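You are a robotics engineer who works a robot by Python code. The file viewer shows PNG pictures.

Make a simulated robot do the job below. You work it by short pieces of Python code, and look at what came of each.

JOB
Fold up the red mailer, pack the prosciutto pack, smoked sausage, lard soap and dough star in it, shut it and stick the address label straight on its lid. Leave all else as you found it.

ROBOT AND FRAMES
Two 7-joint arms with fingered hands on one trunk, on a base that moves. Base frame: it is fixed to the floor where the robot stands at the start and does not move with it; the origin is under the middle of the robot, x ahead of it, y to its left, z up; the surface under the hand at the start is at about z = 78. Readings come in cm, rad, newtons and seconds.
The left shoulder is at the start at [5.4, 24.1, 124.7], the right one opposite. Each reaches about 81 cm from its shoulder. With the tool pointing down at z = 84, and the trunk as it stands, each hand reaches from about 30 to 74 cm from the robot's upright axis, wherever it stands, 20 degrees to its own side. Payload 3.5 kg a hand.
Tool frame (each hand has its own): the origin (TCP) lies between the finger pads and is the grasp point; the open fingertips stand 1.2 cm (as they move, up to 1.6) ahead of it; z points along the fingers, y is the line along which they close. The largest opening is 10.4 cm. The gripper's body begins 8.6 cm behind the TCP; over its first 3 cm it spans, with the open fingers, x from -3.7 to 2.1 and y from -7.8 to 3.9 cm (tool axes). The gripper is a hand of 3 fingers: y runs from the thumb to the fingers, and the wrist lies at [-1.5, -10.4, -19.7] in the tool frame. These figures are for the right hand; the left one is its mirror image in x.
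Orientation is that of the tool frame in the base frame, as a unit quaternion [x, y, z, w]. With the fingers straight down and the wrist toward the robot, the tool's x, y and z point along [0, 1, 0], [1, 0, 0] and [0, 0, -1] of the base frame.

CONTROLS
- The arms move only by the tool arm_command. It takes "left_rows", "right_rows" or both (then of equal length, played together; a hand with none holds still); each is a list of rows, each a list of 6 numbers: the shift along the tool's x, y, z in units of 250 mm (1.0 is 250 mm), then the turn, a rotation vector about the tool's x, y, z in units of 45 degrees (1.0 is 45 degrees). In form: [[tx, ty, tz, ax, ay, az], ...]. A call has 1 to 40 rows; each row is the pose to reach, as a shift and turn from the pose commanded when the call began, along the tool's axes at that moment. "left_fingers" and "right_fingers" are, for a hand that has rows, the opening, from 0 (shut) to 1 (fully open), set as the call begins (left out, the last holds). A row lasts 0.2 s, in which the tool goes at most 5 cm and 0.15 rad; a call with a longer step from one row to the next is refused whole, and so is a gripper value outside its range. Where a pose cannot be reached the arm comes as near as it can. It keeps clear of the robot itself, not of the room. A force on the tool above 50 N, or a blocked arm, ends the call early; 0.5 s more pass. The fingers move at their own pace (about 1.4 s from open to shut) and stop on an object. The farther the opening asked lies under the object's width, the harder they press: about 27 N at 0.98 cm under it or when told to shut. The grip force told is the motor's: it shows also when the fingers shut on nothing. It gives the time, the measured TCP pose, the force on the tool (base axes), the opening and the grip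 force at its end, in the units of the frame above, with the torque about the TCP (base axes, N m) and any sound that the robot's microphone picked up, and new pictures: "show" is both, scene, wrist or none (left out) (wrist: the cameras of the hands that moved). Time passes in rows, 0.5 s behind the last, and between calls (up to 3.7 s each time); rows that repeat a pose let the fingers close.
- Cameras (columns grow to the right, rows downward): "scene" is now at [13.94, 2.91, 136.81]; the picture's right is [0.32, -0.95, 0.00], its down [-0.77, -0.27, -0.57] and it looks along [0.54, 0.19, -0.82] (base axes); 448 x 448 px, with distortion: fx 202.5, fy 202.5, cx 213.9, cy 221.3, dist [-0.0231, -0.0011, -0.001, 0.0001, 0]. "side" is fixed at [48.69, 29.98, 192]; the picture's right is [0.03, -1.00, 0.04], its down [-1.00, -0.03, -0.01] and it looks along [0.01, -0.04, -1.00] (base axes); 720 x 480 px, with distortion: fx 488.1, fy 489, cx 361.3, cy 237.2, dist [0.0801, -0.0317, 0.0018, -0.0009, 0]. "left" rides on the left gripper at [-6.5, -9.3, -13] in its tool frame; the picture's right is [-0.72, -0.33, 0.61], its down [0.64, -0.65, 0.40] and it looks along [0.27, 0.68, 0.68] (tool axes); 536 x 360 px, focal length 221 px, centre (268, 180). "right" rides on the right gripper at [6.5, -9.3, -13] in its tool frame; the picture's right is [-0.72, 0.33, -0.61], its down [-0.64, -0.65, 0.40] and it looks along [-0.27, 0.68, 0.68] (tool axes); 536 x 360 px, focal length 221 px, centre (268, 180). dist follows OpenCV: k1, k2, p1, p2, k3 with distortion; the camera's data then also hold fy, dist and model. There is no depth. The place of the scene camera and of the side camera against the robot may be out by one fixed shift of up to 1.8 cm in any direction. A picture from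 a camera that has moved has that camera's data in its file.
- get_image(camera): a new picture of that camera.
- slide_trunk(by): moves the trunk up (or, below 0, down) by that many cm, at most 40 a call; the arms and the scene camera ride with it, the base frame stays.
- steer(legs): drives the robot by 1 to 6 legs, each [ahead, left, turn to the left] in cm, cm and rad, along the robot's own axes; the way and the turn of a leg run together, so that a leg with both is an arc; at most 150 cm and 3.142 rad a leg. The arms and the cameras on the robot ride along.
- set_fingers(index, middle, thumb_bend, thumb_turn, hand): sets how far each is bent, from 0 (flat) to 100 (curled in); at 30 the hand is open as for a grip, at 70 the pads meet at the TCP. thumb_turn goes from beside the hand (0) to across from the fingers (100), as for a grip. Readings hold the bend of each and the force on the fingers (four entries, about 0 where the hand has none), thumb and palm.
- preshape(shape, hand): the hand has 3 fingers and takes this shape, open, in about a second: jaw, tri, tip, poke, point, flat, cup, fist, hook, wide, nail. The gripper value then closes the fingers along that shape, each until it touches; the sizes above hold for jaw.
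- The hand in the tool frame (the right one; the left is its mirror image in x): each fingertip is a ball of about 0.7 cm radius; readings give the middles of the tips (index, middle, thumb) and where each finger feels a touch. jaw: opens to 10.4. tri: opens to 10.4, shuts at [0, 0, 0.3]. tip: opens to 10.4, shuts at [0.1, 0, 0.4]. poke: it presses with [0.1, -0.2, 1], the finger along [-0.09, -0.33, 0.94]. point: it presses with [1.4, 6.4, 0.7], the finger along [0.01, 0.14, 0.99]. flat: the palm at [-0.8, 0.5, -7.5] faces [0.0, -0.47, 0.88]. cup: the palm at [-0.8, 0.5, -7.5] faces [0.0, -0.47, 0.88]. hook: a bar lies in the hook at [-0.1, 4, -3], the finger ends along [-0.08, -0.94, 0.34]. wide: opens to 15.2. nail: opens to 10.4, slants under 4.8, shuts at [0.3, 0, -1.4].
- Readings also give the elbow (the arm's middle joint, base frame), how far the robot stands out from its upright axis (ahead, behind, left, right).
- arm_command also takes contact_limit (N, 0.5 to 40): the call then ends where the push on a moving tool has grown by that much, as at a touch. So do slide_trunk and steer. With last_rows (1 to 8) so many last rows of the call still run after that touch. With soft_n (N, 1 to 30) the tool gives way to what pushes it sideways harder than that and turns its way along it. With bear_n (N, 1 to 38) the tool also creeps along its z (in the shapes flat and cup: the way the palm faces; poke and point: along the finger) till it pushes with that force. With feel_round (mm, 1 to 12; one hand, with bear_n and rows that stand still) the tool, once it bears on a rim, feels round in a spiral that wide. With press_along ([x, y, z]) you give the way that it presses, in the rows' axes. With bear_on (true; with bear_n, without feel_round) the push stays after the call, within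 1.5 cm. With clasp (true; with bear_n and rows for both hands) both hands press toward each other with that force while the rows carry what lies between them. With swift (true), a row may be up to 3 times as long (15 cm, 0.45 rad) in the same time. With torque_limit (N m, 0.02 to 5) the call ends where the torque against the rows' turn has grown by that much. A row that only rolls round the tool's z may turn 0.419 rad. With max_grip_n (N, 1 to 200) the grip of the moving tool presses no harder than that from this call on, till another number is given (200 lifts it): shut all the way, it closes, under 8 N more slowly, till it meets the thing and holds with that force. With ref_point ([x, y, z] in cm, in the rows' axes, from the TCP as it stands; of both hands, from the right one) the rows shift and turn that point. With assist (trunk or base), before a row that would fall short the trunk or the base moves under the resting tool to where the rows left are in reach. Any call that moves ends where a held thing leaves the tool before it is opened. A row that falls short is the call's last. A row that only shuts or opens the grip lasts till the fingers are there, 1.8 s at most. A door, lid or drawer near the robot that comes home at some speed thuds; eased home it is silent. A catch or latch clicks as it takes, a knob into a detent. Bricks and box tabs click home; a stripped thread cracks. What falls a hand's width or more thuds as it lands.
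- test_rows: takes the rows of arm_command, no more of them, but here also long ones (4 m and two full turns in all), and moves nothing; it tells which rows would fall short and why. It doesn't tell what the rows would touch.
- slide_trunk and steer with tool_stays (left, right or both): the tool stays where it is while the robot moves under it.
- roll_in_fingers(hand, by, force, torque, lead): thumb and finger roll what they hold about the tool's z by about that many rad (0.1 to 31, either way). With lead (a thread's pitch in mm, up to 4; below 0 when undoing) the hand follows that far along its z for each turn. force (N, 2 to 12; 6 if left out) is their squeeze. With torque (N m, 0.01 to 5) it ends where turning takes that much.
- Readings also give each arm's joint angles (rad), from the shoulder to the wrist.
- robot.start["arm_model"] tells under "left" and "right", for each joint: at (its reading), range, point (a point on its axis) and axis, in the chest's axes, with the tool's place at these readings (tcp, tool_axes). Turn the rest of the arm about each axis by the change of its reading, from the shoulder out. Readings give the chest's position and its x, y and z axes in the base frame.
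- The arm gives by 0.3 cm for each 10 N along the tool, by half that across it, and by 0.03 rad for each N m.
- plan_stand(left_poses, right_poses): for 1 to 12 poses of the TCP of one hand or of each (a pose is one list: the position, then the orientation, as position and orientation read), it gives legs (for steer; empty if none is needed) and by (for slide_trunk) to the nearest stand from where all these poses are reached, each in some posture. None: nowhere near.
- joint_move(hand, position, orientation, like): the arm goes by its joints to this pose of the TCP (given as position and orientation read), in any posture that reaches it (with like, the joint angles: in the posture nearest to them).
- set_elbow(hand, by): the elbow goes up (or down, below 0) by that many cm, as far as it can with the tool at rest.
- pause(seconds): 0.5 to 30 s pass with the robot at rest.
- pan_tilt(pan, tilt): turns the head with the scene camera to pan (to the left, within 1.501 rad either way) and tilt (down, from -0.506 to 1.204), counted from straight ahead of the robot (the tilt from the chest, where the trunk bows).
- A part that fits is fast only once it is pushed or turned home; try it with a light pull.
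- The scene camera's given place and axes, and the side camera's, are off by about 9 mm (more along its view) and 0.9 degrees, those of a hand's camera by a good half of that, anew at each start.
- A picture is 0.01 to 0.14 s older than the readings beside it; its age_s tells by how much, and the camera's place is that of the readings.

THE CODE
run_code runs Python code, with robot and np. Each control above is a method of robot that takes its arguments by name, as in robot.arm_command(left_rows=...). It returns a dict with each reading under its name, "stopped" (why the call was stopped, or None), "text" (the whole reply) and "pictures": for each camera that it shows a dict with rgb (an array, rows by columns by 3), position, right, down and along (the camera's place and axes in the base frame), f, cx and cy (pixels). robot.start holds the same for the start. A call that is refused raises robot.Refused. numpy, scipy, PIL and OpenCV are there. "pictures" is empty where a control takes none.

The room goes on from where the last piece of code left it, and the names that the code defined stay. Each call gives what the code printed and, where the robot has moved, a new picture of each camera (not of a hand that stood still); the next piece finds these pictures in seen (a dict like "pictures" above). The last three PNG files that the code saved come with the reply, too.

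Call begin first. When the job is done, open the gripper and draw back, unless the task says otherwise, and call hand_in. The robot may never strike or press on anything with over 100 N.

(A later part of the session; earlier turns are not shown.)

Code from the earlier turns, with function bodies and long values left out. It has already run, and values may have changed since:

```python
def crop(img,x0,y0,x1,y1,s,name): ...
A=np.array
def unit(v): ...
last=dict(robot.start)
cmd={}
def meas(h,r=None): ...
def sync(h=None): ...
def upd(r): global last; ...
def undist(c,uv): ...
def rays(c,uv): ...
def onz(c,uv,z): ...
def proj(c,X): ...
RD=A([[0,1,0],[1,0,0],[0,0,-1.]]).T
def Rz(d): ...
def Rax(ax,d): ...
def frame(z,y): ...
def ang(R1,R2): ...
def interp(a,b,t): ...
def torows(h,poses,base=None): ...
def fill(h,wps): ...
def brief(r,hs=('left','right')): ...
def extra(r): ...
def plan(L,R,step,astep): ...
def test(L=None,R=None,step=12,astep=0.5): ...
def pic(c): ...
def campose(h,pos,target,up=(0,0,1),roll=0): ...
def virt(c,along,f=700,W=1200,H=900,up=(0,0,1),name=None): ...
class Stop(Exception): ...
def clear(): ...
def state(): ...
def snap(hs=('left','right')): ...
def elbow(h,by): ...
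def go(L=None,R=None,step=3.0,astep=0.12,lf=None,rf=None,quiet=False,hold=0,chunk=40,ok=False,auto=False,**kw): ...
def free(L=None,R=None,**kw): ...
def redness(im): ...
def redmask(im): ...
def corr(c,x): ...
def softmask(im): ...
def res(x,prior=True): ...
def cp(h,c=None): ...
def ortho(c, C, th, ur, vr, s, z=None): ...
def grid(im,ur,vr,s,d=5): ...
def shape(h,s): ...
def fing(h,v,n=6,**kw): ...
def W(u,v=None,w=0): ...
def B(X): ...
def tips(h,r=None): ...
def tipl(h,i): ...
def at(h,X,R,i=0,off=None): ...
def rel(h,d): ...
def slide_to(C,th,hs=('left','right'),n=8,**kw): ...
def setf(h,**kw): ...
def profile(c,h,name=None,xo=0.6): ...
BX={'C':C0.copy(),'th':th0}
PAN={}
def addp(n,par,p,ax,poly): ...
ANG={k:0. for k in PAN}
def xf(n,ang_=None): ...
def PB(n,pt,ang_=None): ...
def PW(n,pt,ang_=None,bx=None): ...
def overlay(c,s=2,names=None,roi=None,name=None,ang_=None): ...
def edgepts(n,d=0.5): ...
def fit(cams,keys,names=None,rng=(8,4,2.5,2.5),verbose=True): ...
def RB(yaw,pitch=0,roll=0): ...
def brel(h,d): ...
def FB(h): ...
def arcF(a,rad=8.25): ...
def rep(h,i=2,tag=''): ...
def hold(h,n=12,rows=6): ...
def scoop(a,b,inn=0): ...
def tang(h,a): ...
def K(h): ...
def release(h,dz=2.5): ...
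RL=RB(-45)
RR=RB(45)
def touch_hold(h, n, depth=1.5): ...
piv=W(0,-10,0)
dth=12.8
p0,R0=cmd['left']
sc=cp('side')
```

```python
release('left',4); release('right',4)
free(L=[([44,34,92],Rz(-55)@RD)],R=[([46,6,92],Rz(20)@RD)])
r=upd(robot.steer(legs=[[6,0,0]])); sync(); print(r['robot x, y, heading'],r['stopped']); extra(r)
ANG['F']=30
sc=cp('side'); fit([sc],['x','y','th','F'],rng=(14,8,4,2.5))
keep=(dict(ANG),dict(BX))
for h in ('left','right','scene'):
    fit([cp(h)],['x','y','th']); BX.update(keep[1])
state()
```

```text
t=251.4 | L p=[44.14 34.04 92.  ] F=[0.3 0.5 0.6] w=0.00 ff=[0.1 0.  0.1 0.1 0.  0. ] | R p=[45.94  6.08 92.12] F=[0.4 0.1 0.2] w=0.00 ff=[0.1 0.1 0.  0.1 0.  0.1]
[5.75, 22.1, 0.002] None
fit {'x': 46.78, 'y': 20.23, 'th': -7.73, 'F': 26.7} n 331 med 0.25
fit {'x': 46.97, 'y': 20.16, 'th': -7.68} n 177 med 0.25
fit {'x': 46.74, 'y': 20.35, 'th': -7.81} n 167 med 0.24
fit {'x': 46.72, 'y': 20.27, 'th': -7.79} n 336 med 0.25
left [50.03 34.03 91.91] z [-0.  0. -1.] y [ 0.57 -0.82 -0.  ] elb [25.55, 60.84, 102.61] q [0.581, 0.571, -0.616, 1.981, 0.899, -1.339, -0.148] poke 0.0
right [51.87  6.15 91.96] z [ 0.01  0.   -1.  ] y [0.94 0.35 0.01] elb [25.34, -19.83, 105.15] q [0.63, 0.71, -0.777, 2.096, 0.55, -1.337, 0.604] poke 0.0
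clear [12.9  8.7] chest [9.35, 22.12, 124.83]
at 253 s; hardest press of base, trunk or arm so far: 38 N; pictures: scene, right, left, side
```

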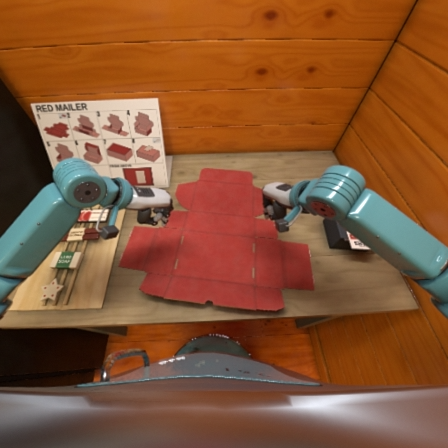

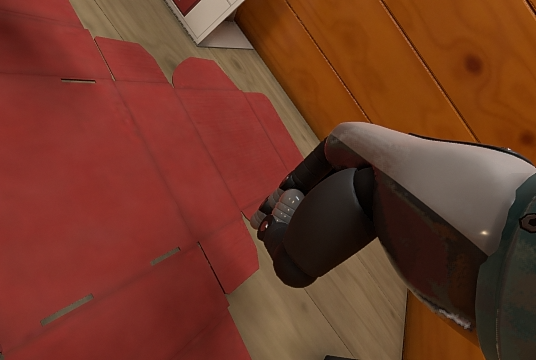

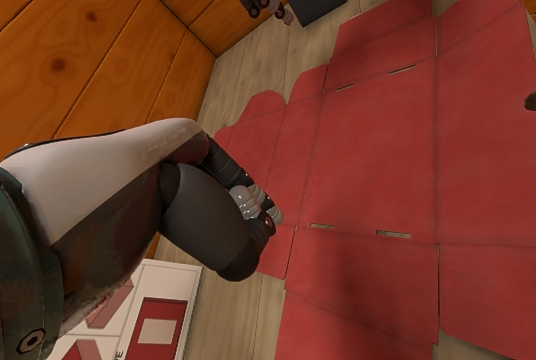

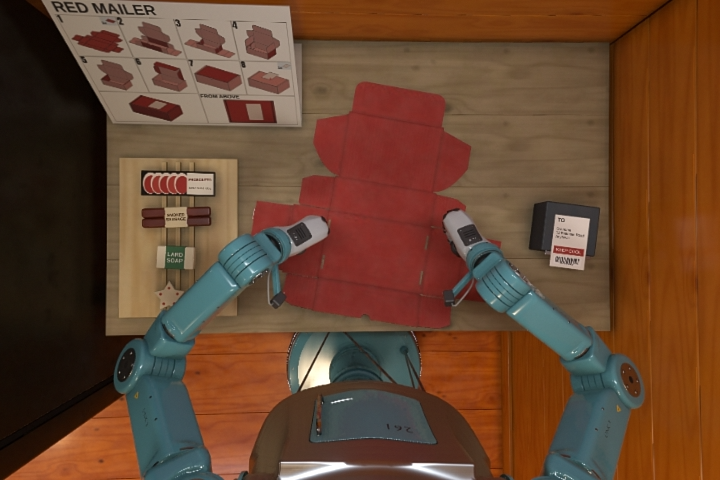

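```python
PAN['base']['p']=A([-7.85,0,0.]); PAN['base']['ax']=A([0,-1.,0])
def xf(n,ang_=None):
    a=ang_ or ANG; p=PAN[n]
    R0,t0=(np.eye(3),np.zeros(3)) if p['par'] is None else xf(p['par'],a)
    R=Rax(p['ax'],a[n])
    return R0@R, R0@(p['p']-R@p['p'])+t0
setf('right',index=77); upd(robot.pause(seconds=0.5)); print(last['right_fingertips'],last['right_bend'])
RL=RB(-70); RR=RB(5)
test(R=[at('right',W(31.5,-15.5,13),RR),at('right',W(31.5,-15.5,4),RR)],L=[at('left',W(-13.6,4,6),RL),at('left',W(-14.2,4,1),RL)])
free(L=[at('left',W(-13.6,4,6),RL)],R=[at('right',W(29,-16,15),RR)]); state()
r=go(L=[at('left',W(-13.6,4,3.8),RL),at('left',W(-14.2,4,1.05),RL)],step=0.3,hold=3); rep('left',0)
ANG['base']=13; ANG['F']=16; ANG['K']=-2
cams=[cp('side'),cp('scene'),cp('right')]
fit(cams,['x','y','th','base','F','K'],rng=(14,8,4,2.5)); overlay(cams[2],2,name='a.png');
print(PB('DR',[29.4,-15.5,0]))
```

```text
[[0.72, 1.32, 0.68], [-0.9, -0.31, -4.78], [0.62, -0.27, -4.11]] [61.0, 93.0, 100.0, 100.0]
every row is in reach
left fingertips at the last pose, as now bent (base frame): [[33.3, 26.2, 79.4], [34.3, 26.8, 84.4], [32.9, 26.4, 83.8]]
right fingertips at the last pose, as now bent (base frame): [[75.9, 0.6, 82.4], [74.2, -1.0, 87.8], [74.3, 0.5, 87.2]]
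t=257.2 | L p=[34.14 25.94 84.91] F=[ 0.1 -0.2  0. ] w=0.00 ff=[0.  0.  0.1 0.  0.1 0. ] ERR 0.31/0.007 | R p=[72.02 -0.42 94.  ] F=[ 0.9 -1.1  0. ] w=1.88 ff=[0.1 0.  0.  0.  0.  0. ]
left [34.14 25.94 84.91] z [ 0.  0. -1.] y [ 0.22 -0.98  0.  ] elb [19.3, 59.96, 99.33] q [0.33, 0.548, -0.901, 2.201, 0.712, -1.234, -0.272] poke 0.0
right [72.02 -0.42 94.  ] z [-0.01  0.   -1.  ] y [ 1.   -0.05 -0.01] elb [36.01, -11.56, 109.9] q [1.038, 0.38, -0.721, 1.171, 0.492, -1.223, 0.513] fingers 1.88
clear [14.1 17.2] chest [9.29, 22.08, 124.96]
t=261.5 | L p=[33.53 26.3  79.71] F=[0.8 1.1 3.2] w=0.00 ff=[2.1 0.  0.1 0.1 0.  0. ]
 [-14.18   4.08   1.06] F [0.21 0.87 1.85] other [-0.17  0.16  0.11] [[-0.5, 0.51, 1.07], None, None] [2.1, 0.0, 0.1, 0.1, 0.0, 0.0]
fit {'x': 46.75, 'y': 20.22, 'th': -7.68, 'base': 0.77, 'F': 2.52, 'K': -1.19} n 777 med 0.26
[ 29.4  -15.5    0.06]
at 262 s; hardest press of base, trunk or arm so far: 38 N; pictures: scene, right, left, side, a.png
```

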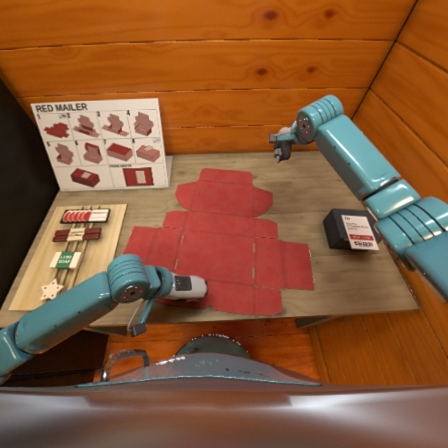

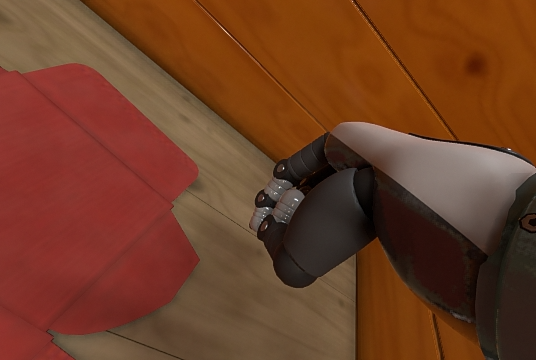

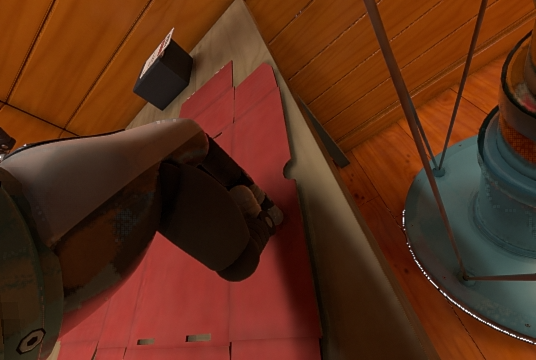

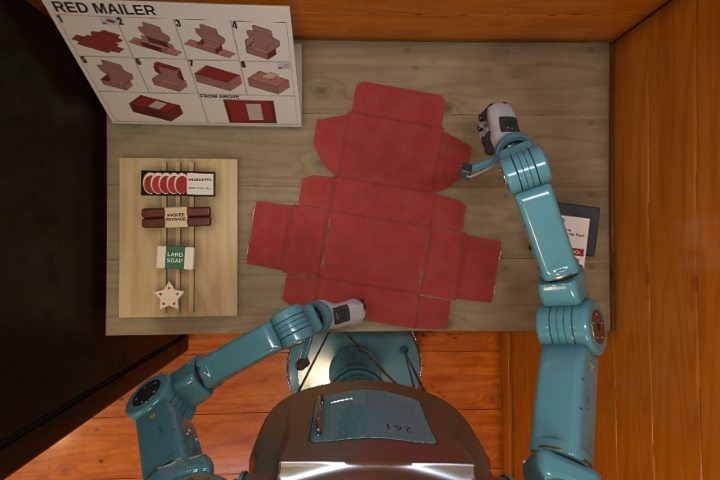

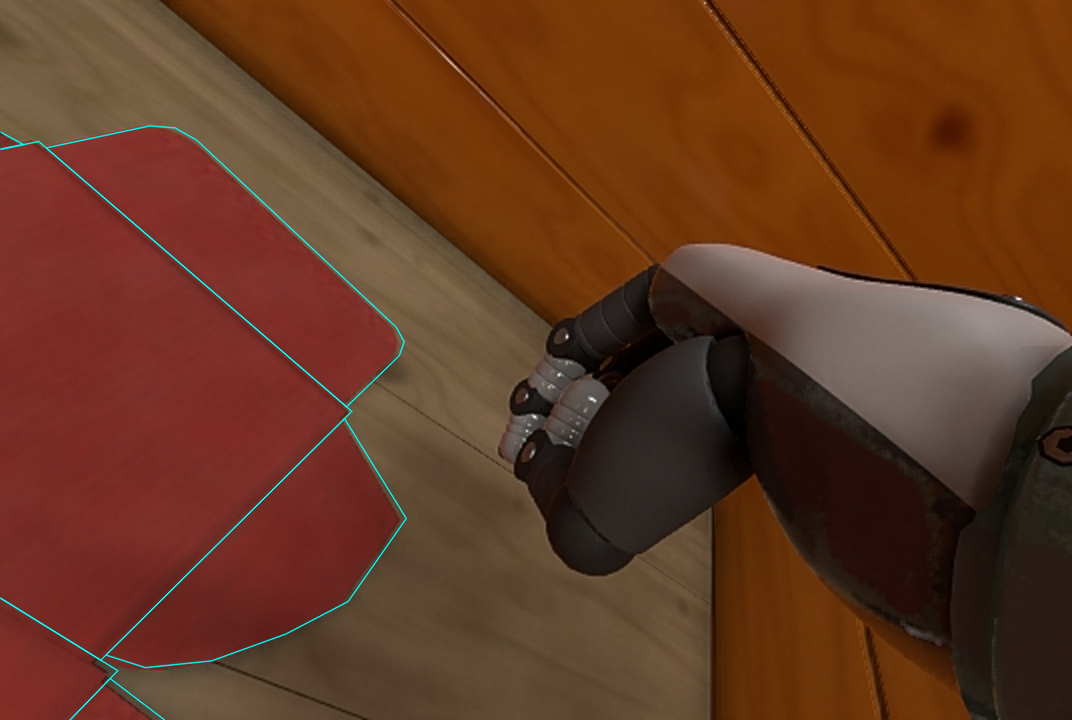

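```python
release('left',6)
ANG['base']=0; ANG['K']=0; ANG['F']=11
def thumbpose(h):
    shape(h,'nail'); fing(h,0.4,n=8); setf(h,index=100); upd(robot.pause(seconds=1)); print(last[h+'_fingertips'],last[h+'_bend'])
thumbpose('left')
shape('right','poke'); upd(robot.pause(seconds=1.0)); print(last['right_fingertips'])
RR=RB(88)
free(R=[at('right',W(14,-8,12),RB(50)),at('right',W(12.3,-4,5),RR)],L=[at('left',W(-18,3.5,7),RB(-30,4),2)]); state()
cams=[cp('side'),cp('left')]
fit(cams,['x','y','th','F'])
go(R=[at('right',W(12.3,-4,1.05),RR)],step=1,hold=1); touch_hold('right',18)
overlay(cams[1],2,name='a.png');
```

```text
left nail bend [32.0, 93.0, 32.0, 99.0] tips [[-0.03, 5.55, 0.27], [0.89, -0.35, -4.71], [0.04, -5.68, 0.24]] w 9.65
left 0.4 bend [63.0, 93.0, 41.0, 100.0] tips [[-0.05, 2.79, -1.23], [0.89, -0.35, -4.71], [-0.13, -2.87, -1.49]] w 4.21 g 0.0 F [0.1, 1.2, -0.1] ff [0.1, 0.0, 0.1, 0.0, 0.0, 0.0]
[[-0.43, -0.62, -5.64], [0.89, -0.35, -4.71], [-0.13, -2.87, -1.49]] [99.0, 93.0, 41.0, 100.0]
right poke bend [71.0, 93.0, 100.0, 100.0] tips [[0.2, 0.14, 0.45], [-0.9, -0.31, -4.78], [0.62, -0.27, -4.11]] w 0.01
[[0.2, 0.14, 0.45], [-0.9, -0.31, -4.78], [0.62, -0.27, -4.11]]
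t=273.8 | L p=[32.43 25.06 84.51] F=[ 0.9 -0.3 -0.3] w=3.39 ff=[0. 0. 0. 0. 0. 0.] ERR 0.61/0.140 | R p=[61.48  8.6  91.24] F=[ 0.2  0.4 -0.3] w=0.01 ff=[0.  0.  0.1 0.  0.  0.1]
   > left hand out of reach, approached as far as the arm can: row 3 (row 3: the arm would meet the robot's body; short by 0.6 cm and 0.14 rad)
Traceback (most recent call last):
  File "code37", line 9, in <module>
    free(R=[at('right',W(14,-8,12),RB(50)),at('right',W(12.3,-4,5),RR)],L=[at('left',W(-18,3.5,7),RB(-30,4),2)]); state()
    ~~~~^^^^^^^^^^^^^^^^^^^^^^^^^^^^^^^^^^^^^^^^^^^^^^^^^^^^^^^^^^^^^^^^^^^^^^^^^^^^^^^^^^^^^^^^^^^^^^^^^^^^^^^^
  File "code11", line 36, in free
    return go(L=L,R=R,**kw)
  File "code11", line 26, in go
    if bad and not ok: raise Stop('fell short')
                       ^^^^^^^^^^^^^^^^^^^^^^^^
Stop: fell short
at 274 s; hardest press of base, trunk or arm so far: 38 N; pictures: scene, right, left, side
```

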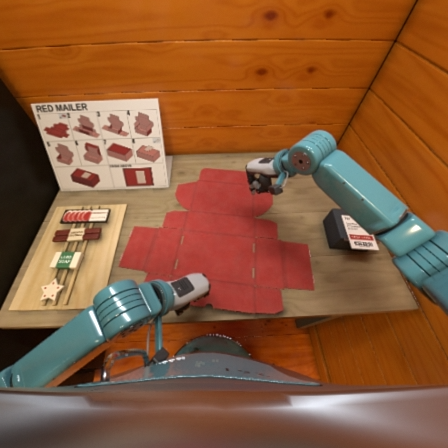

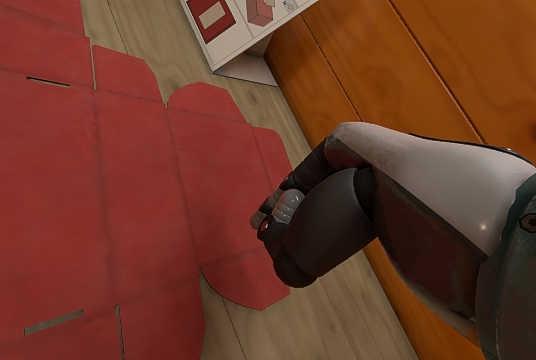

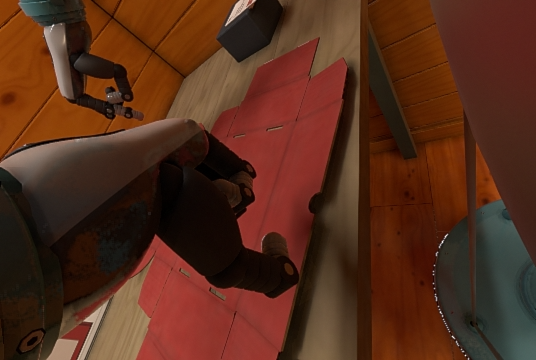

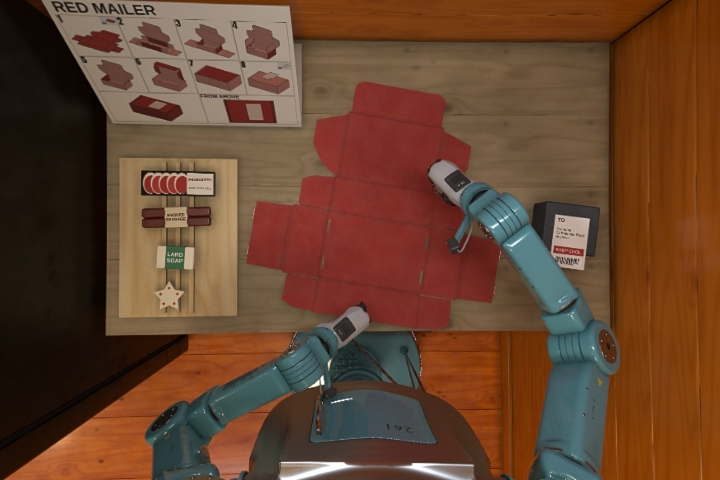

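```python
r=upd(robot.steer(legs=[[-5,0,0]])); sync(); print(r['robot x, y, heading'],r['stopped'])
RL=RB(-30,4)
test(R=[at('right',W(12.3,-4,5),RR),at('right',W(12.3,-4,0.7),RR)],L=[at('left',W(-18,3.5,7),RL,2),at('left',W(-17.5,3.5,0.6),RL,2)])
free(R=[at('right',W(12.3,-4,5),RR)],L=[at('left',W(-18,3.5,7),RL,2)]); state()
cams=[cp('side'),cp('left')]
fit(cams,['x','y','th','F'])
go(R=[at('right',W(12.3,-4,1.05),RR)],step=1,hold=1); touch_hold('right',18)
overlay(cams[1],2,name='a.png');
```

```text
[0.82, 21.92, 0.005] None
every row is in reach
left fingertips at the last pose, as now bent (base frame): [[31.3, 24.4, 83.5], [32.3, 25.4, 82.4], [29.9, 26.0, 79.0]]
right fingertips at the last pose, as now bent (base frame): [[58.4, 14.5, 79.0], [59.5, 13.9, 84.0], [58.0, 14.2, 83.4]]
t=277.9 | L p=[32.02 24.34 84.02] F=[-0.5 -0.2  0. ] w=3.39 ff=[0.  0.1 0.1 0.  0.1 0.1] | R p=[58.56 14.31 83.64] F=[-0.3 -1.2  1.5] w=0.01 ff=[0.1 0.1 0.1 0.1 0.1 0. ]
left [32.02 24.34 84.02] z [ 0.05 -0.04 -1.  ] y [ 0.79 -0.61  0.07] elb [6.19, 53.48, 95.49] q [0.045, 0.321, -0.803, 2.225, 0.028, -1.257, 0.246] fingers 3.39
right [58.56 14.31 83.64] z [-0.01  0.   -1.  ] y [0.17 0.99 0.  ] elb [31.96, -4.25, 109.46] q [1.063, 0.148, -0.862, 0.681, 1.363, -1.14, -1.203] poke 0.01
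clear [20.78 24.22] chest [4.29, 22.03, 124.97]
fit {'x': 46.81, 'y': 20.21, 'th': -7.65, 'F': 15.33} n 576 med 0.26
t=279.3 | R p=[58.59 14.4  79.82] F=[ 1.2 -0.3 -0.9] w=0.01 ff=[0. 0. 0. 0. 0. 0.]
t=279.7 | R p=[58.36 14.44 79.5 ] F=[0.3 0.  1. ] w=0.01 ff=[1.2 0.1 0.  0.  0.  0. ] ERR 0.43/0.007
   > right hand out of reach, approached as far as the arm can: row 1 (row 1: the arm is stretched; short by 0.0 cm and 0.0 rad)
at 280 s; hardest press of base, trunk or arm so far: 38 N; pictures: scene, right, left, side, a.png
```

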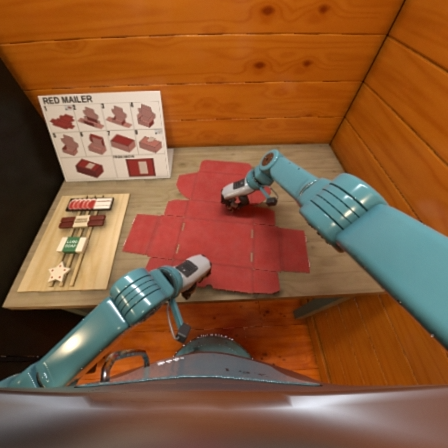

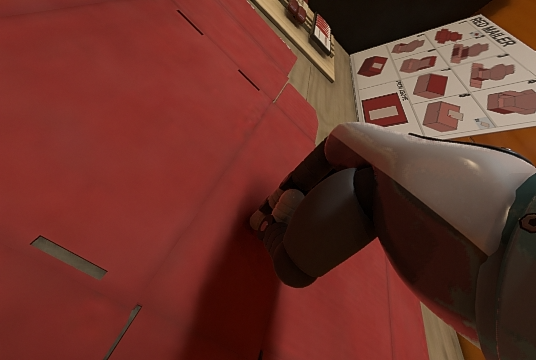

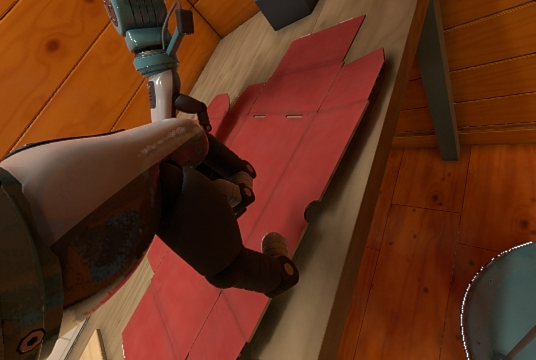

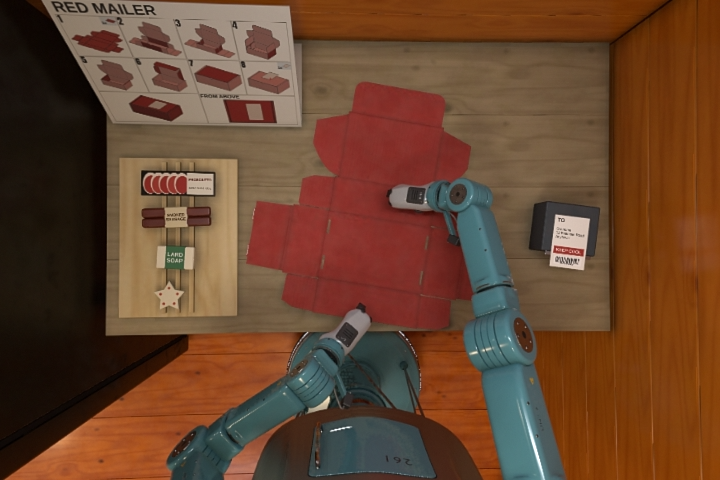

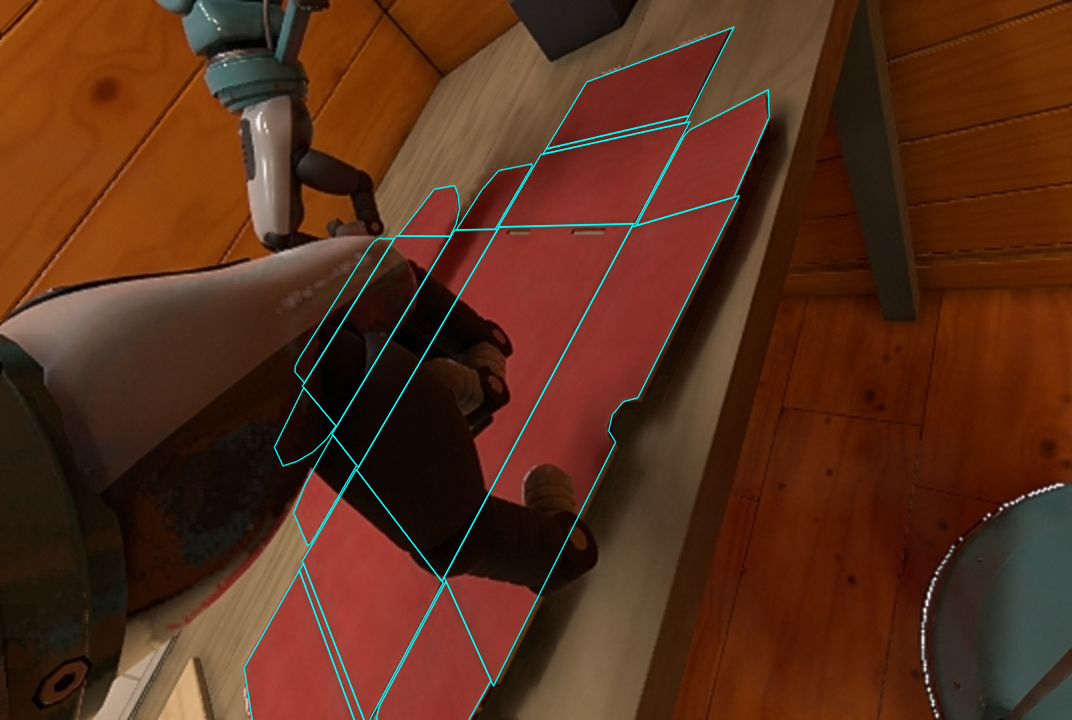

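```python
release('right',2)
r=upd(robot.slide_trunk(by=-5,tool_stays='both')); extra(r); sync(); state(); print(r['chest axes'],r['stopped'])
go(R=[at('right',W(12.3,-4,1.1),RR)],step=1,hold=1); touch_hold('right',18)
go(L=[at('left',W(-17.6,3.5,2.5),RL,2),at('left',W(-17.6,3.5,0.85),RL,2),at('left',W(-14.9,3.5,0.85),RL,2)],step=0.5,hold=2); rep('left')
```

```text
> left hand out of reach, approached as far as the arm can: row 1
left [31.92 24.43 84.18] z [ 0.05 -0.04 -1.  ] y [ 0.79 -0.61  0.07] elb [7.41, 52.8, 92.46] q [0.072, 0.3, -0.799, 2.321, 0.024, -1.372, 0.237] fingers 3.39
right [58.53 14.35 81.48] z [ 0. -0. -1.] y [ 0.16  0.99 -0.  ] elb [32.3, -5.75, 105.98] q [1.072, 0.201, -0.911, 0.794, 1.384, -1.138, -1.138] poke 0.01
clear [21.18 22.62] chest [4.93, 22.06, 122.17]
[[0.9933, 0.0019, -0.1153], [-0.0019, 1.0, -0.0001], [0.1153, 0.0003, 0.9933]] None
t=282.8 | R p=[58.44 14.54 79.47] F=[-0.2  0.  -0.2] w=0.01 ff=[0.  0.  0.1 0.  0.  0. ]
t=285.4 | R p=[58.66 14.99 79.31] F=[-3.7 -0.8 17.3] w=0.01 ff=[18.7  0.   0.   0.1  0.   0. ] ERR 0.58/0.011
t=291.1 | L p=[34.99 23.99 77.84] F=[-1.8  1.   0. ] w=3.40 ff=[0.1 0.  0.  0.  1.5 0. ]
 [-14.85   3.55   0.81] F [-0.42  0.15  0.17] other [ 0.96  6.06 16.4 ] [None, None, [0.57, -4.25, -2.66]] [0.1, 0.0, 0.0, 0.0, 1.5, 0.0]
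at 291 s; hardest press of base, trunk or arm so far: 38 N; pictures: scene, right, left, side
```

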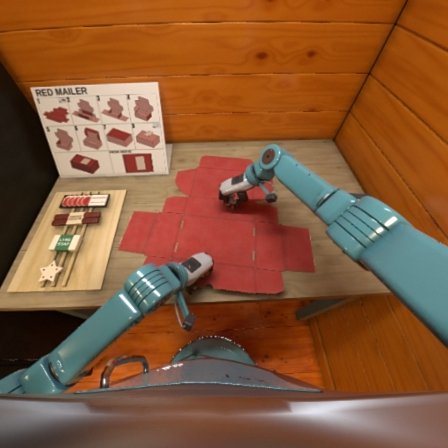

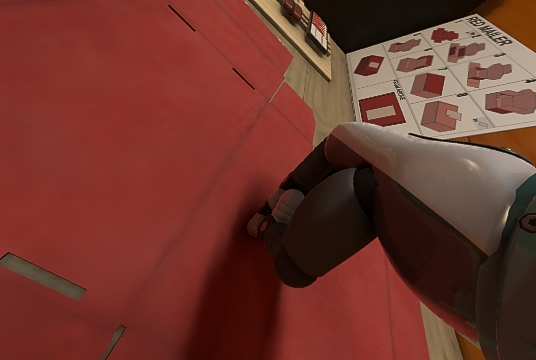

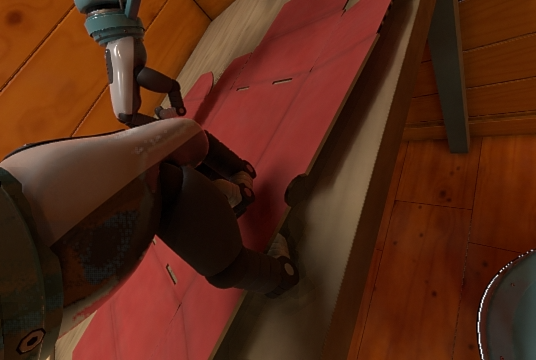

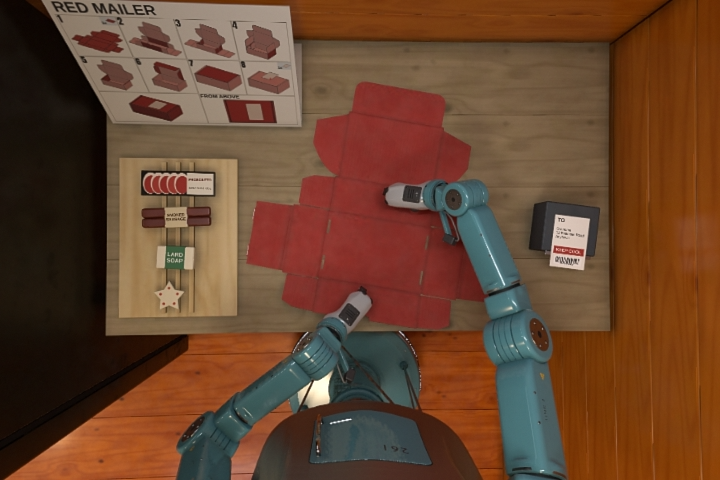

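```python
def aboutK(p,phi): 
    h=A([7.85,0,0]); return h+(A(p,float)-h)@Rax([0,1,0],phi).T
def lift_pt(phi,f,v,rad=7.0):
    a=dict(ANG); a['F']=f; a['base']=0
    return aboutK(PB('F',[-7.85-rad,v,-0.95],a),phi)
print(lift_pt(0,15,3.5),lift_pt(10,20,0),lift_pt(60,23,-3))
RL=RB(-20,4)
for phi,f,v,yaw in ((5,18,3,-28),(12,21,1.5,-25),(22,23,-1,-22),(32,23,-3,-20)):
    r=go(L=[at('left',W(lift_pt(phi,f,v)),RB(yaw,4),2)],step=0.7,hold=2,quiet=True); rep('left',2,phi)
```

```text
[-14.86   3.5    0.89] [-14.15   0.     5.4 ] [-1.8  -3.   20.43]
5 [-14.56   2.98   3.12] F [-0.22  0.3  -0.32] other [-0.99  4.42 17.98] [None, None, [-0.05, -2.62, -2.04]] [0.1, 0.0, 0.1, 0.0, 0.7, 0.0]
12 [-13.88   1.56   6.26] F [-0.38  0.57 -1.16] other [-2.79 -0.81 20.69] [None, None, [-0.04, -2.55, -1.94]] [0.0, 0.1, 0.0, 0.0, 1.1, 0.0]
22 [-12.52  -1.    10.09] F [-1.11  1.13 -1.09] other [-3.75 -5.79 19.55] [None, None, [0.03, -2.41, -1.86]] [0.1, 0.0, 0.1, 0.1, 1.5, 0.0]
32 [-10.3   -3.19  13.45] F [-1.25  0.68 -0.84] other [-1.08 -6.49 18.59] [None, None, [0.05, -2.4, -1.76]] [0.1, 0.0, 0.0, 0.0, 1.8, 0.0]
at 299 s; hardest press of base, trunk or arm so far: 38 N; pictures: scene, right, left, side
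```

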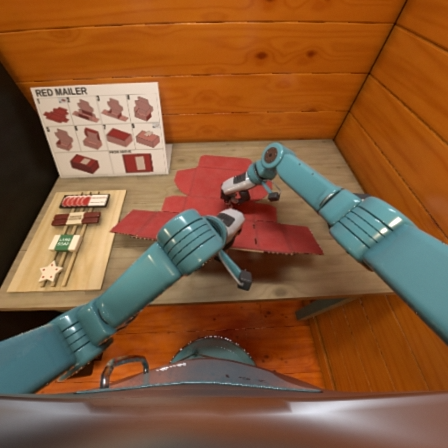

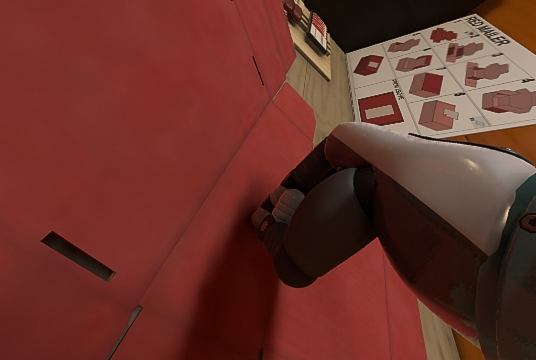

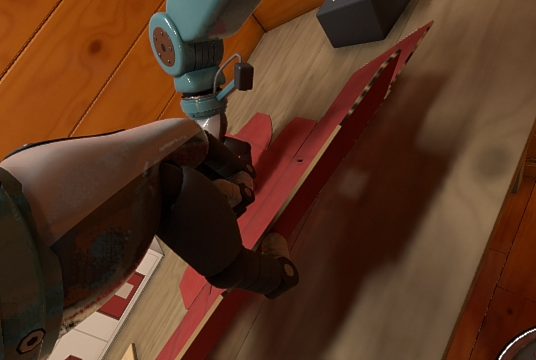

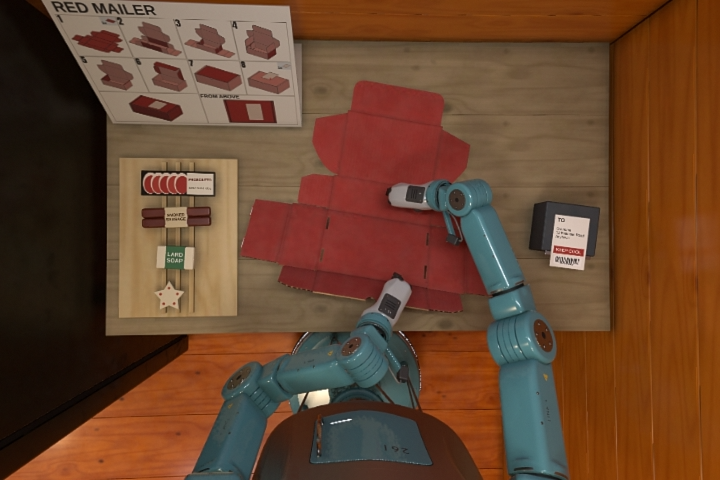

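```python
for phi,f,v,yaw in ((42,23,-3,-20),(52,23,-3,-20),(62,23,-3,-20)):
    r=go(L=[at('left',W(lift_pt(phi,f,v,6.8)),RB(yaw,4),2)],step=0.7,hold=2,quiet=True); rep('left',2,phi)
    if last['left_finger forces'][4]>3.5: break
state()
```

```text
42 [-7.6  -3.11 16.17] F [-1.67  0.47 -0.55] other [ 0.58 -2.89 16.64] [None, None, [0.14, -2.41, -1.7]] [0.1, 0.0, 0.0, 0.1, 1.7, 0.0]
52 [-4.48 -3.25 18.77] F [-1.84 -0.27 -0.24] other [ 1.43 -2.33 16.44] [None, None, [0.08, -2.31, -1.5]] [0.0, 0.1, 0.0, 0.0, 1.6, 0.0]
62 [-1.04 -2.94 20.55] F [-1.56  0.11 -0.38] other [ 1.77 -1.13 18.4 ] [None, None, [0.07, -2.23, -1.17]] [0.0, 0.0, 0.0, 0.0, 1.4, 0.0]
left [48.13 16.16 97.57] z [ 0.07 -0.03 -1.  ] y [ 0.88 -0.46  0.07] elb [30.46, 45.79, 102.85] q [0.97, 0.073, -0.983, 1.852, 0.367, -1.627, 0.686] fingers 3.42
right [58.9  14.82 79.52] z [ 0.01  0.01 -1.  ] y [0.17 0.98 0.01] elb [32.74, -4.47, 105.54] q [1.068, 0.155, -0.89, 0.695, 1.386, -1.101, -1.208] poke 0.01
clear [28.48 24.12] chest [4.96, 22.19, 121.75]
at 305 s; hardest press of base, trunk or arm so far: 38 N; pictures: scene, left, side
```

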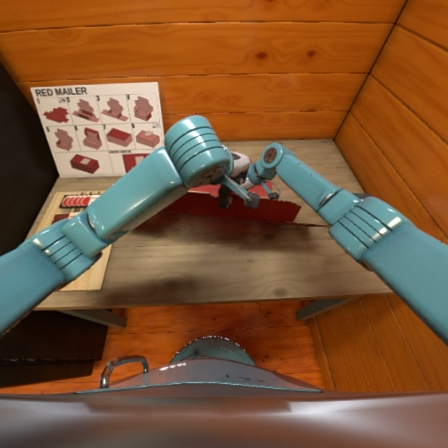

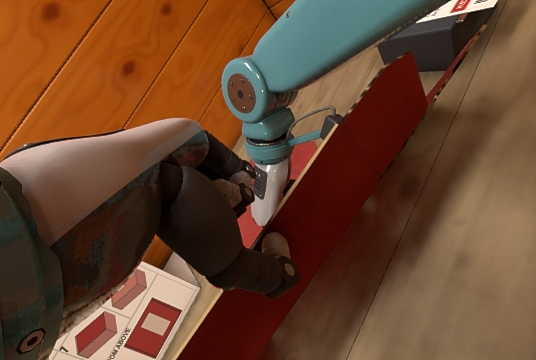

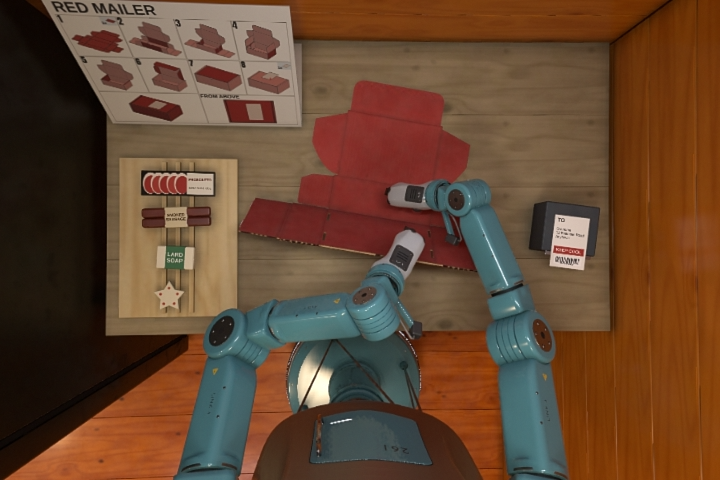

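```python
cb=B(cp('right')['position']); 
for phi in (62,68,72): print(phi,cb,'dist',(cb[0]-7.85)*np.sin(np.radians(phi))+cb[2]*np.cos(np.radians(phi)))
r=go(L=[at('left',W(lift_pt(68,21,-3,6.8)),RB(-20,4),2)],step=0.7,hold=2,quiet=True); rep('left',2,68)
for phi,f in ((60,20),(52,18),(46,17),(40,17)):
    r=go(L=[at('left',W(lift_pt(phi,f,-3,6.8)),RB(-20,4),2)],step=0.7,hold=2,quiet=True); rep('left',2,phi)
```

```text
62 [  5.85 -13.1   14.2 ] dist 4.8986254976072185
68 [  5.85 -13.1   14.2 ] dist 3.463478633601154
72 [  5.85 -13.1   14.2 ] dist 2.484642977501991
68 [ 0.8  -3.06 21.29] F [-2.62  0.25 -0.63] other [ 1.39 -1.05 17.79] [None, None, [0.09, -2.47, -0.69]] [0.0, 0.1, 0.0, 0.0, 2.8, 0.0]
60 [-2.15 -3.1  20.04] F [-1.1   0.31  0.47] other [ 1.   -1.21 18.19] [None, None, [-0.01, -2.27, -1.53]] [0.0, 0.0, 0.1, 0.0, 1.2, 0.0]
52 [-4.84 -3.08 18.29] F [-0.74 -0.3  -0.18] other [ 2.54  5.87 15.57] [None, None, [0.12, -2.36, -1.74]] [0.0, 0.0, 0.0, 0.0, 0.9, 0.1]
46 [-6.93 -3.01 16.77] F [-0.02 -0.11  0.43] other [-0.69  5.53 18.07] [None, None, [0.03, -2.25, -1.86]] [0.0, 0.0, 0.1, 0.0, 0.4, 0.0]
40 [-8.56 -2.84 15.11] F [-0.59  0.25 -0.3 ] other [-0.7   5.67 18.51] None [0.1, 0.0, 0.0, 0.1, 0.2, 0.1]
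at 313 s; hardest press of base, trunk or arm so far: 38 N; pictures: scene, right, left, side
```

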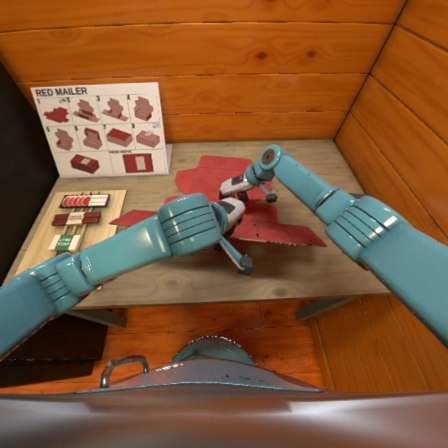

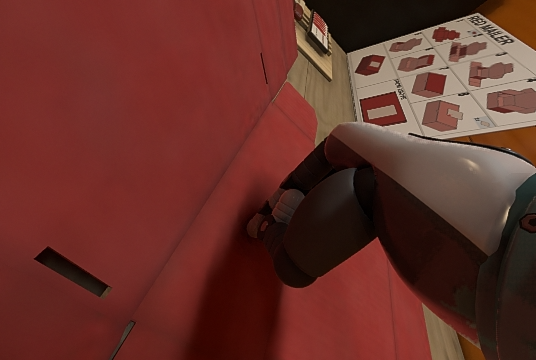

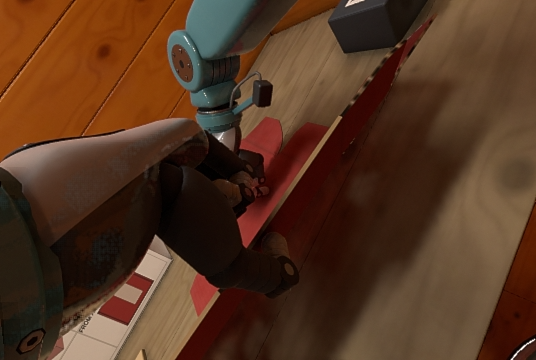

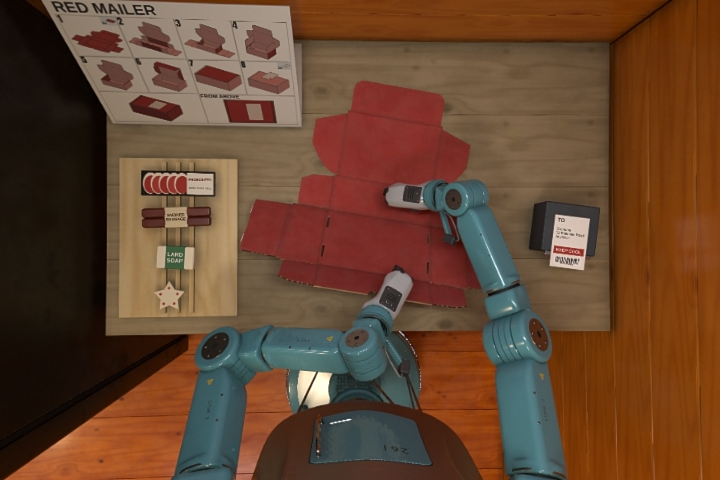

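```python
release('right',3)
free(R=[at('right',W(12,-8,14),RB(80)),at('right',W(6,-22,22),RB(55))]); rep('left')
for phi,f in ((32,16),(22,16),(12,16)):
    r=go(L=[at('left',W(lift_pt(phi,f,-3,6.8)),RB(-25,4),2)],step=0.7,hold=2,quiet=True); rep('left',2,phi)
    if last['left_finger forces'][4]<0.12: break
```

```text
t=314.1 | R p=[58.51 14.76 80.81] F=[-0.5  0.8 -0.2] w=0.01 ff=[0.1 0.  0.1 0.1 0.  0.1] ERR 1.52/0.010
t=318.2 | R p=[ 49.78  -2.73 100.73] F=[-0.2  0.6 -0.3] w=0.01 ff=[0.  0.  0.1 0.1 0.1 0. ]
right elbow [22.24, -23.6, 107.32] [25.78  4.42] None
 [-8.55 -2.9  15.23] F [-0.59  0.25 -0.3 ] other [-0.7   5.67 18.51] None [0.0, 0.0, 0.0, 0.0, 0.2, 0.0]
32 [-10.55  -3.09  12.71] F [-0.01 -0.15 -0.08] other [-0.04  0.05  0.04] None [0.0, 0.1, 0.0, 0.0, 0.0, 0.0]
at 321 s; hardest press of base, trunk or arm so far: 38 N; pictures: scene, right, left, side
```

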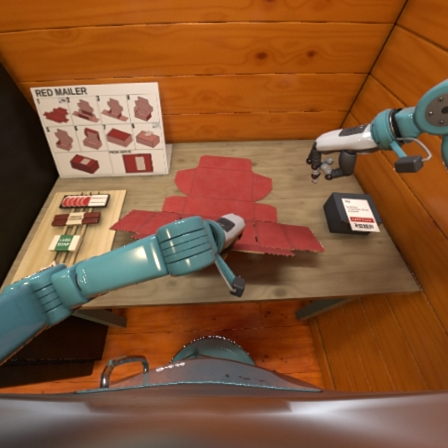

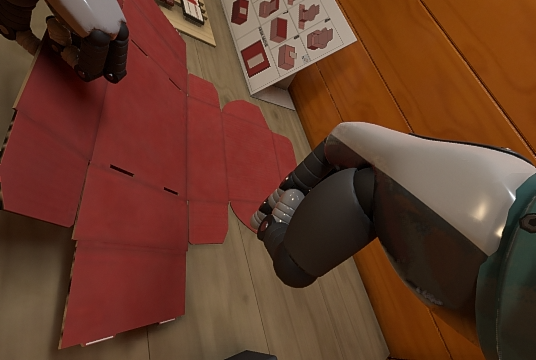

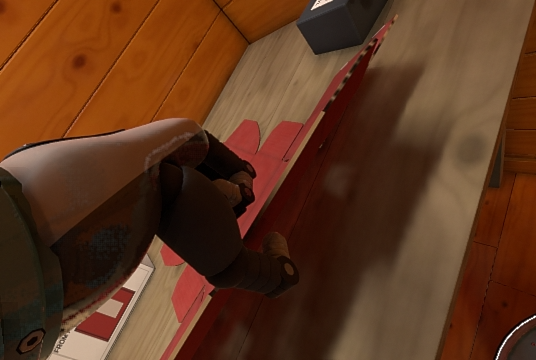

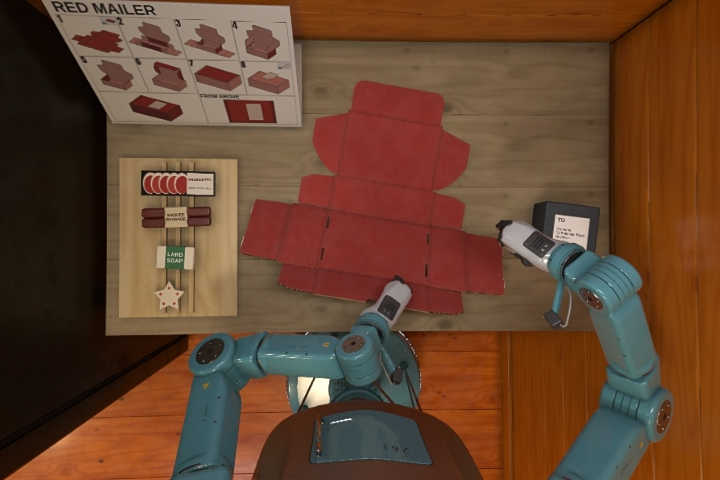

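```python
go(L=[brel('left',[-3,0,-0.5]),brel('left',[-4,3,4]),brel('left',[-1,6,11])],step=1.5,quiet=True)
shape('left','poke'); upd(robot.pause(seconds=1.5))
PAN['base']['p']=A([7.85,0,0.]); PAN['base']['ax']=A([0,1.,0])
ANG['base']=37; ANG['K']=37; ANG['F']=16
cams=[cp('side'),cp('right')]
fit(cams,['x','y','th','base','K','F'],rng=(10,6,4,2.5))
RL=RB(-55)
def onF(phi,rad=7.3,off=0.75,v=4):
    a=dict(ANG); a['base']=phi; return PB('F',[-7.85-rad,v,off],a)
ph0=ANG['base']
free(L=[at('left',W(onF(ph0+12)),RL)])
r=go(L=[at('left',W(onF(p)),RL) for p in np.arange(ph0+6,1,-4)]+[at('left',W(onF(0.5)),RL)],step=0.7,hold=3); rep('left',0)
```

```text
t=322.7 | L p=[34.94 20.11 92.84] F=[-0.6  0.1  0. ] w=3.37 ff=[0.1 0.  0.  0.  0.  0.1] ERR 9.08/0.007
   > left hand out of reach, approached as far as the arm can: row 7 (row 7: the arm would meet the robot's body; short by 1.1 cm and 0.0 rad)
Traceback (most recent call last):
  File "code44", line 2, in <module>
    go(L=[brel('left',[-3,0,-0.5]),brel('left',[-4,3,4]),brel('left',[-1,6,11])],step=1.5,quiet=True)
    ~~^^^^^^^^^^^^^^^^^^^^^^^^^^^^^^^^^^^^^^^^^^^^^^^^^^^^^^^^^^^^^^^^^^^^^^^^^^^^^^^^^^^^^^^^^^^^^^^
  File "code11", line 26, in go
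    if bad and not ok: raise Stop('fell short')
                       ^^^^^^^^^^^^^^^^^^^^^^^^
Stop: fell short
at 323 s; hardest press of base, trunk or arm so far: 38 N; pictures: scene, left, side
```

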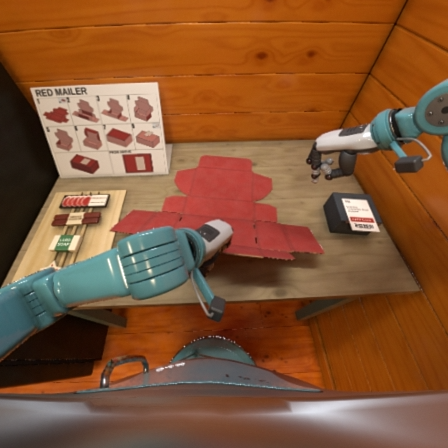

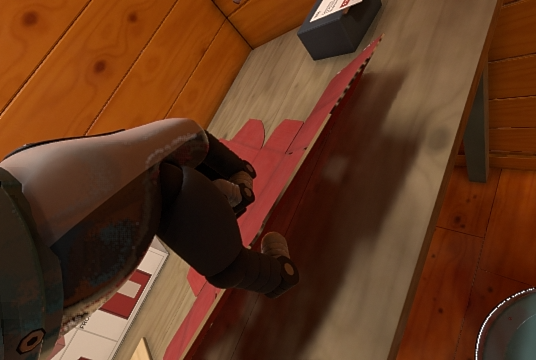

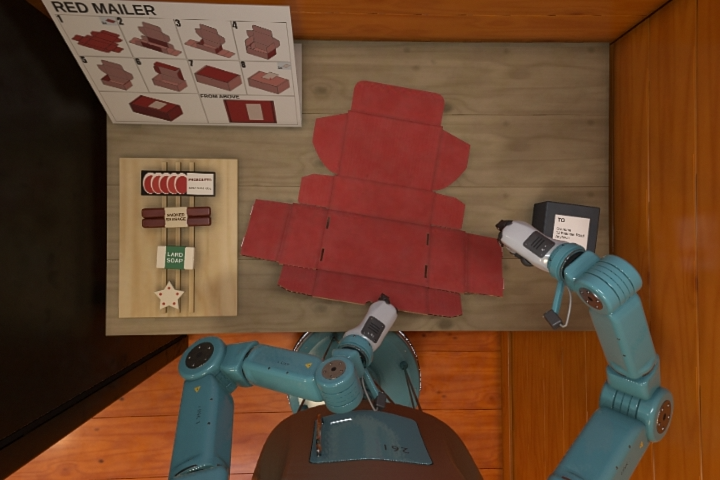

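```python
RL=RB(-60)
free(L=[at('left',W(-14,2,16),RB(-45),2),at('left',W(-13,6,22),RL,2)])
shape('left','poke'); upd(robot.pause(seconds=1.5))
PAN['base']['p']=A([7.85,0,0.]); PAN['base']['ax']=A([0,1.,0])
ANG['base']=35; ANG['K']=35; ANG['F']=16
cams=[cp('side'),cp('right')]
fit(cams,['x','y','th','base','K','F'],rng=(10,6,4,2.5))
def onF(phi,rad=7.3,off=0.75,v=5):
    a=dict(ANG); a['base']=phi; return PB('F',[-7.85-rad,v,off],a)
ph0=ANG['base']
free(L=[at('left',W(onF(ph0+12)),RL)])
r=go(L=[at('left',W(onF(p)),RL) for p in np.arange(ph0+6,1,-4)]+[at('left',W(onF(0.5)),RL)],step=0.7,hold=3); rep('left',0)
```

```text
t=325.0 | L p=[35.81 24.95 98.82] F=[ 0.6  0.1 -0.2] w=3.37 ff=[0.1 0.  0.1 0.  0.1 0. ] ERR 0.31/0.002
left poke bend [68.0, 89.0, 100.0, 94.0] tips [[-0.18, 0.53, 0.39], [0.91, -0.35, -4.14], [-1.11, 0.11, -3.9]] w 0.01
fit {'x': 47.08, 'y': 20.35, 'th': -7.62, 'base': 29.97, 'K': 29.77, 'F': 20.86} n 625 med 0.23
t=329.0 | L p=[41.69 26.28 95.93] F=[-0.2  0.9 -0.2] w=0.01 ff=[0.1 0.1 0.  0.  0.1 0. ]
t=335.7 | L p=[33.73 27.28 82.07] F=[-0.3 -0.2  0.1] w=0.01 ff=[0.1 0.  0.  0.1 0.  0. ]
 [-14.39   4.81   3.47] F [ 0.04 -0.08 -0.21] other [ 0.16 -0.05  0.46] None [0.1, 0.0, 0.0, 0.1, 0.0, 0.0]
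at 336 s; hardest press of base, trunk or arm so far: 38 N; pictures: scene, left, side
```

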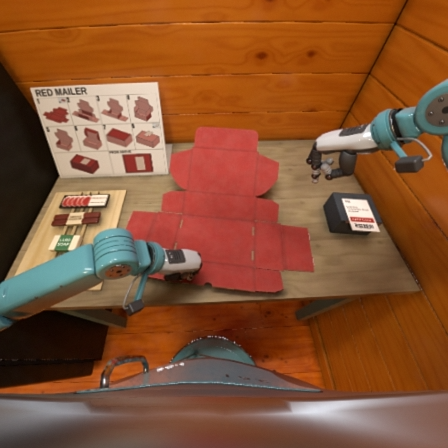

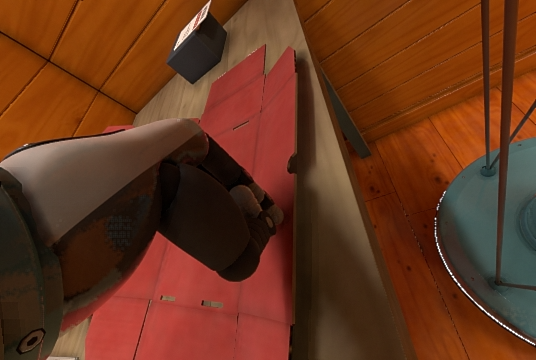

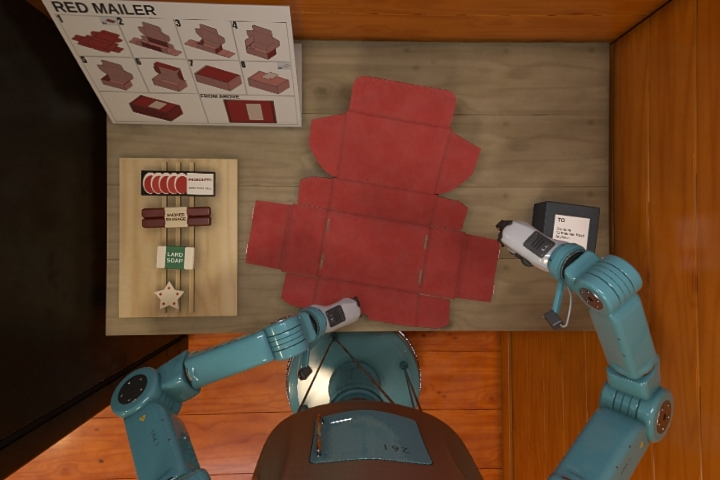

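```python
ANG['base']=0; ANG['K']=28
free(L=[at('left',W(-12,6,7),RL),at('left',W(-2,3,5),RB(-55))])
cams=[cp('side'),cp('right'),cp('scene')]
fit(cams,['x','y','th','K','F','lid','T'],rng=(12,8,4,2.5))
overlay(cams[1],2,name='a.png');
print(PB('T',[39.05,-7,0]),PW('T',[39.05,-7,0]),PW('K',[15,-11.5,0]))
```

```text
t=337.9 | L p=[45.91 23.88 83.47] F=[-0.5 -0.2 -0.2] w=0.01 ff=[0.  0.1 0.  0.  0.  0. ]
fit {'x': 46.95, 'y': 20.42, 'th': -7.67, 'K': 29.22, 'F': 18.9, 'lid': 1.03, 'T': -0.94} n 967 med 0.28
[34.94 -7.   15.48] [80.64  8.82 93.81] [59.38  7.14 81.82]
at 338 s; hardest press of base, trunk or arm so far: 38 N; pictures: scene, left, side, a.png
```

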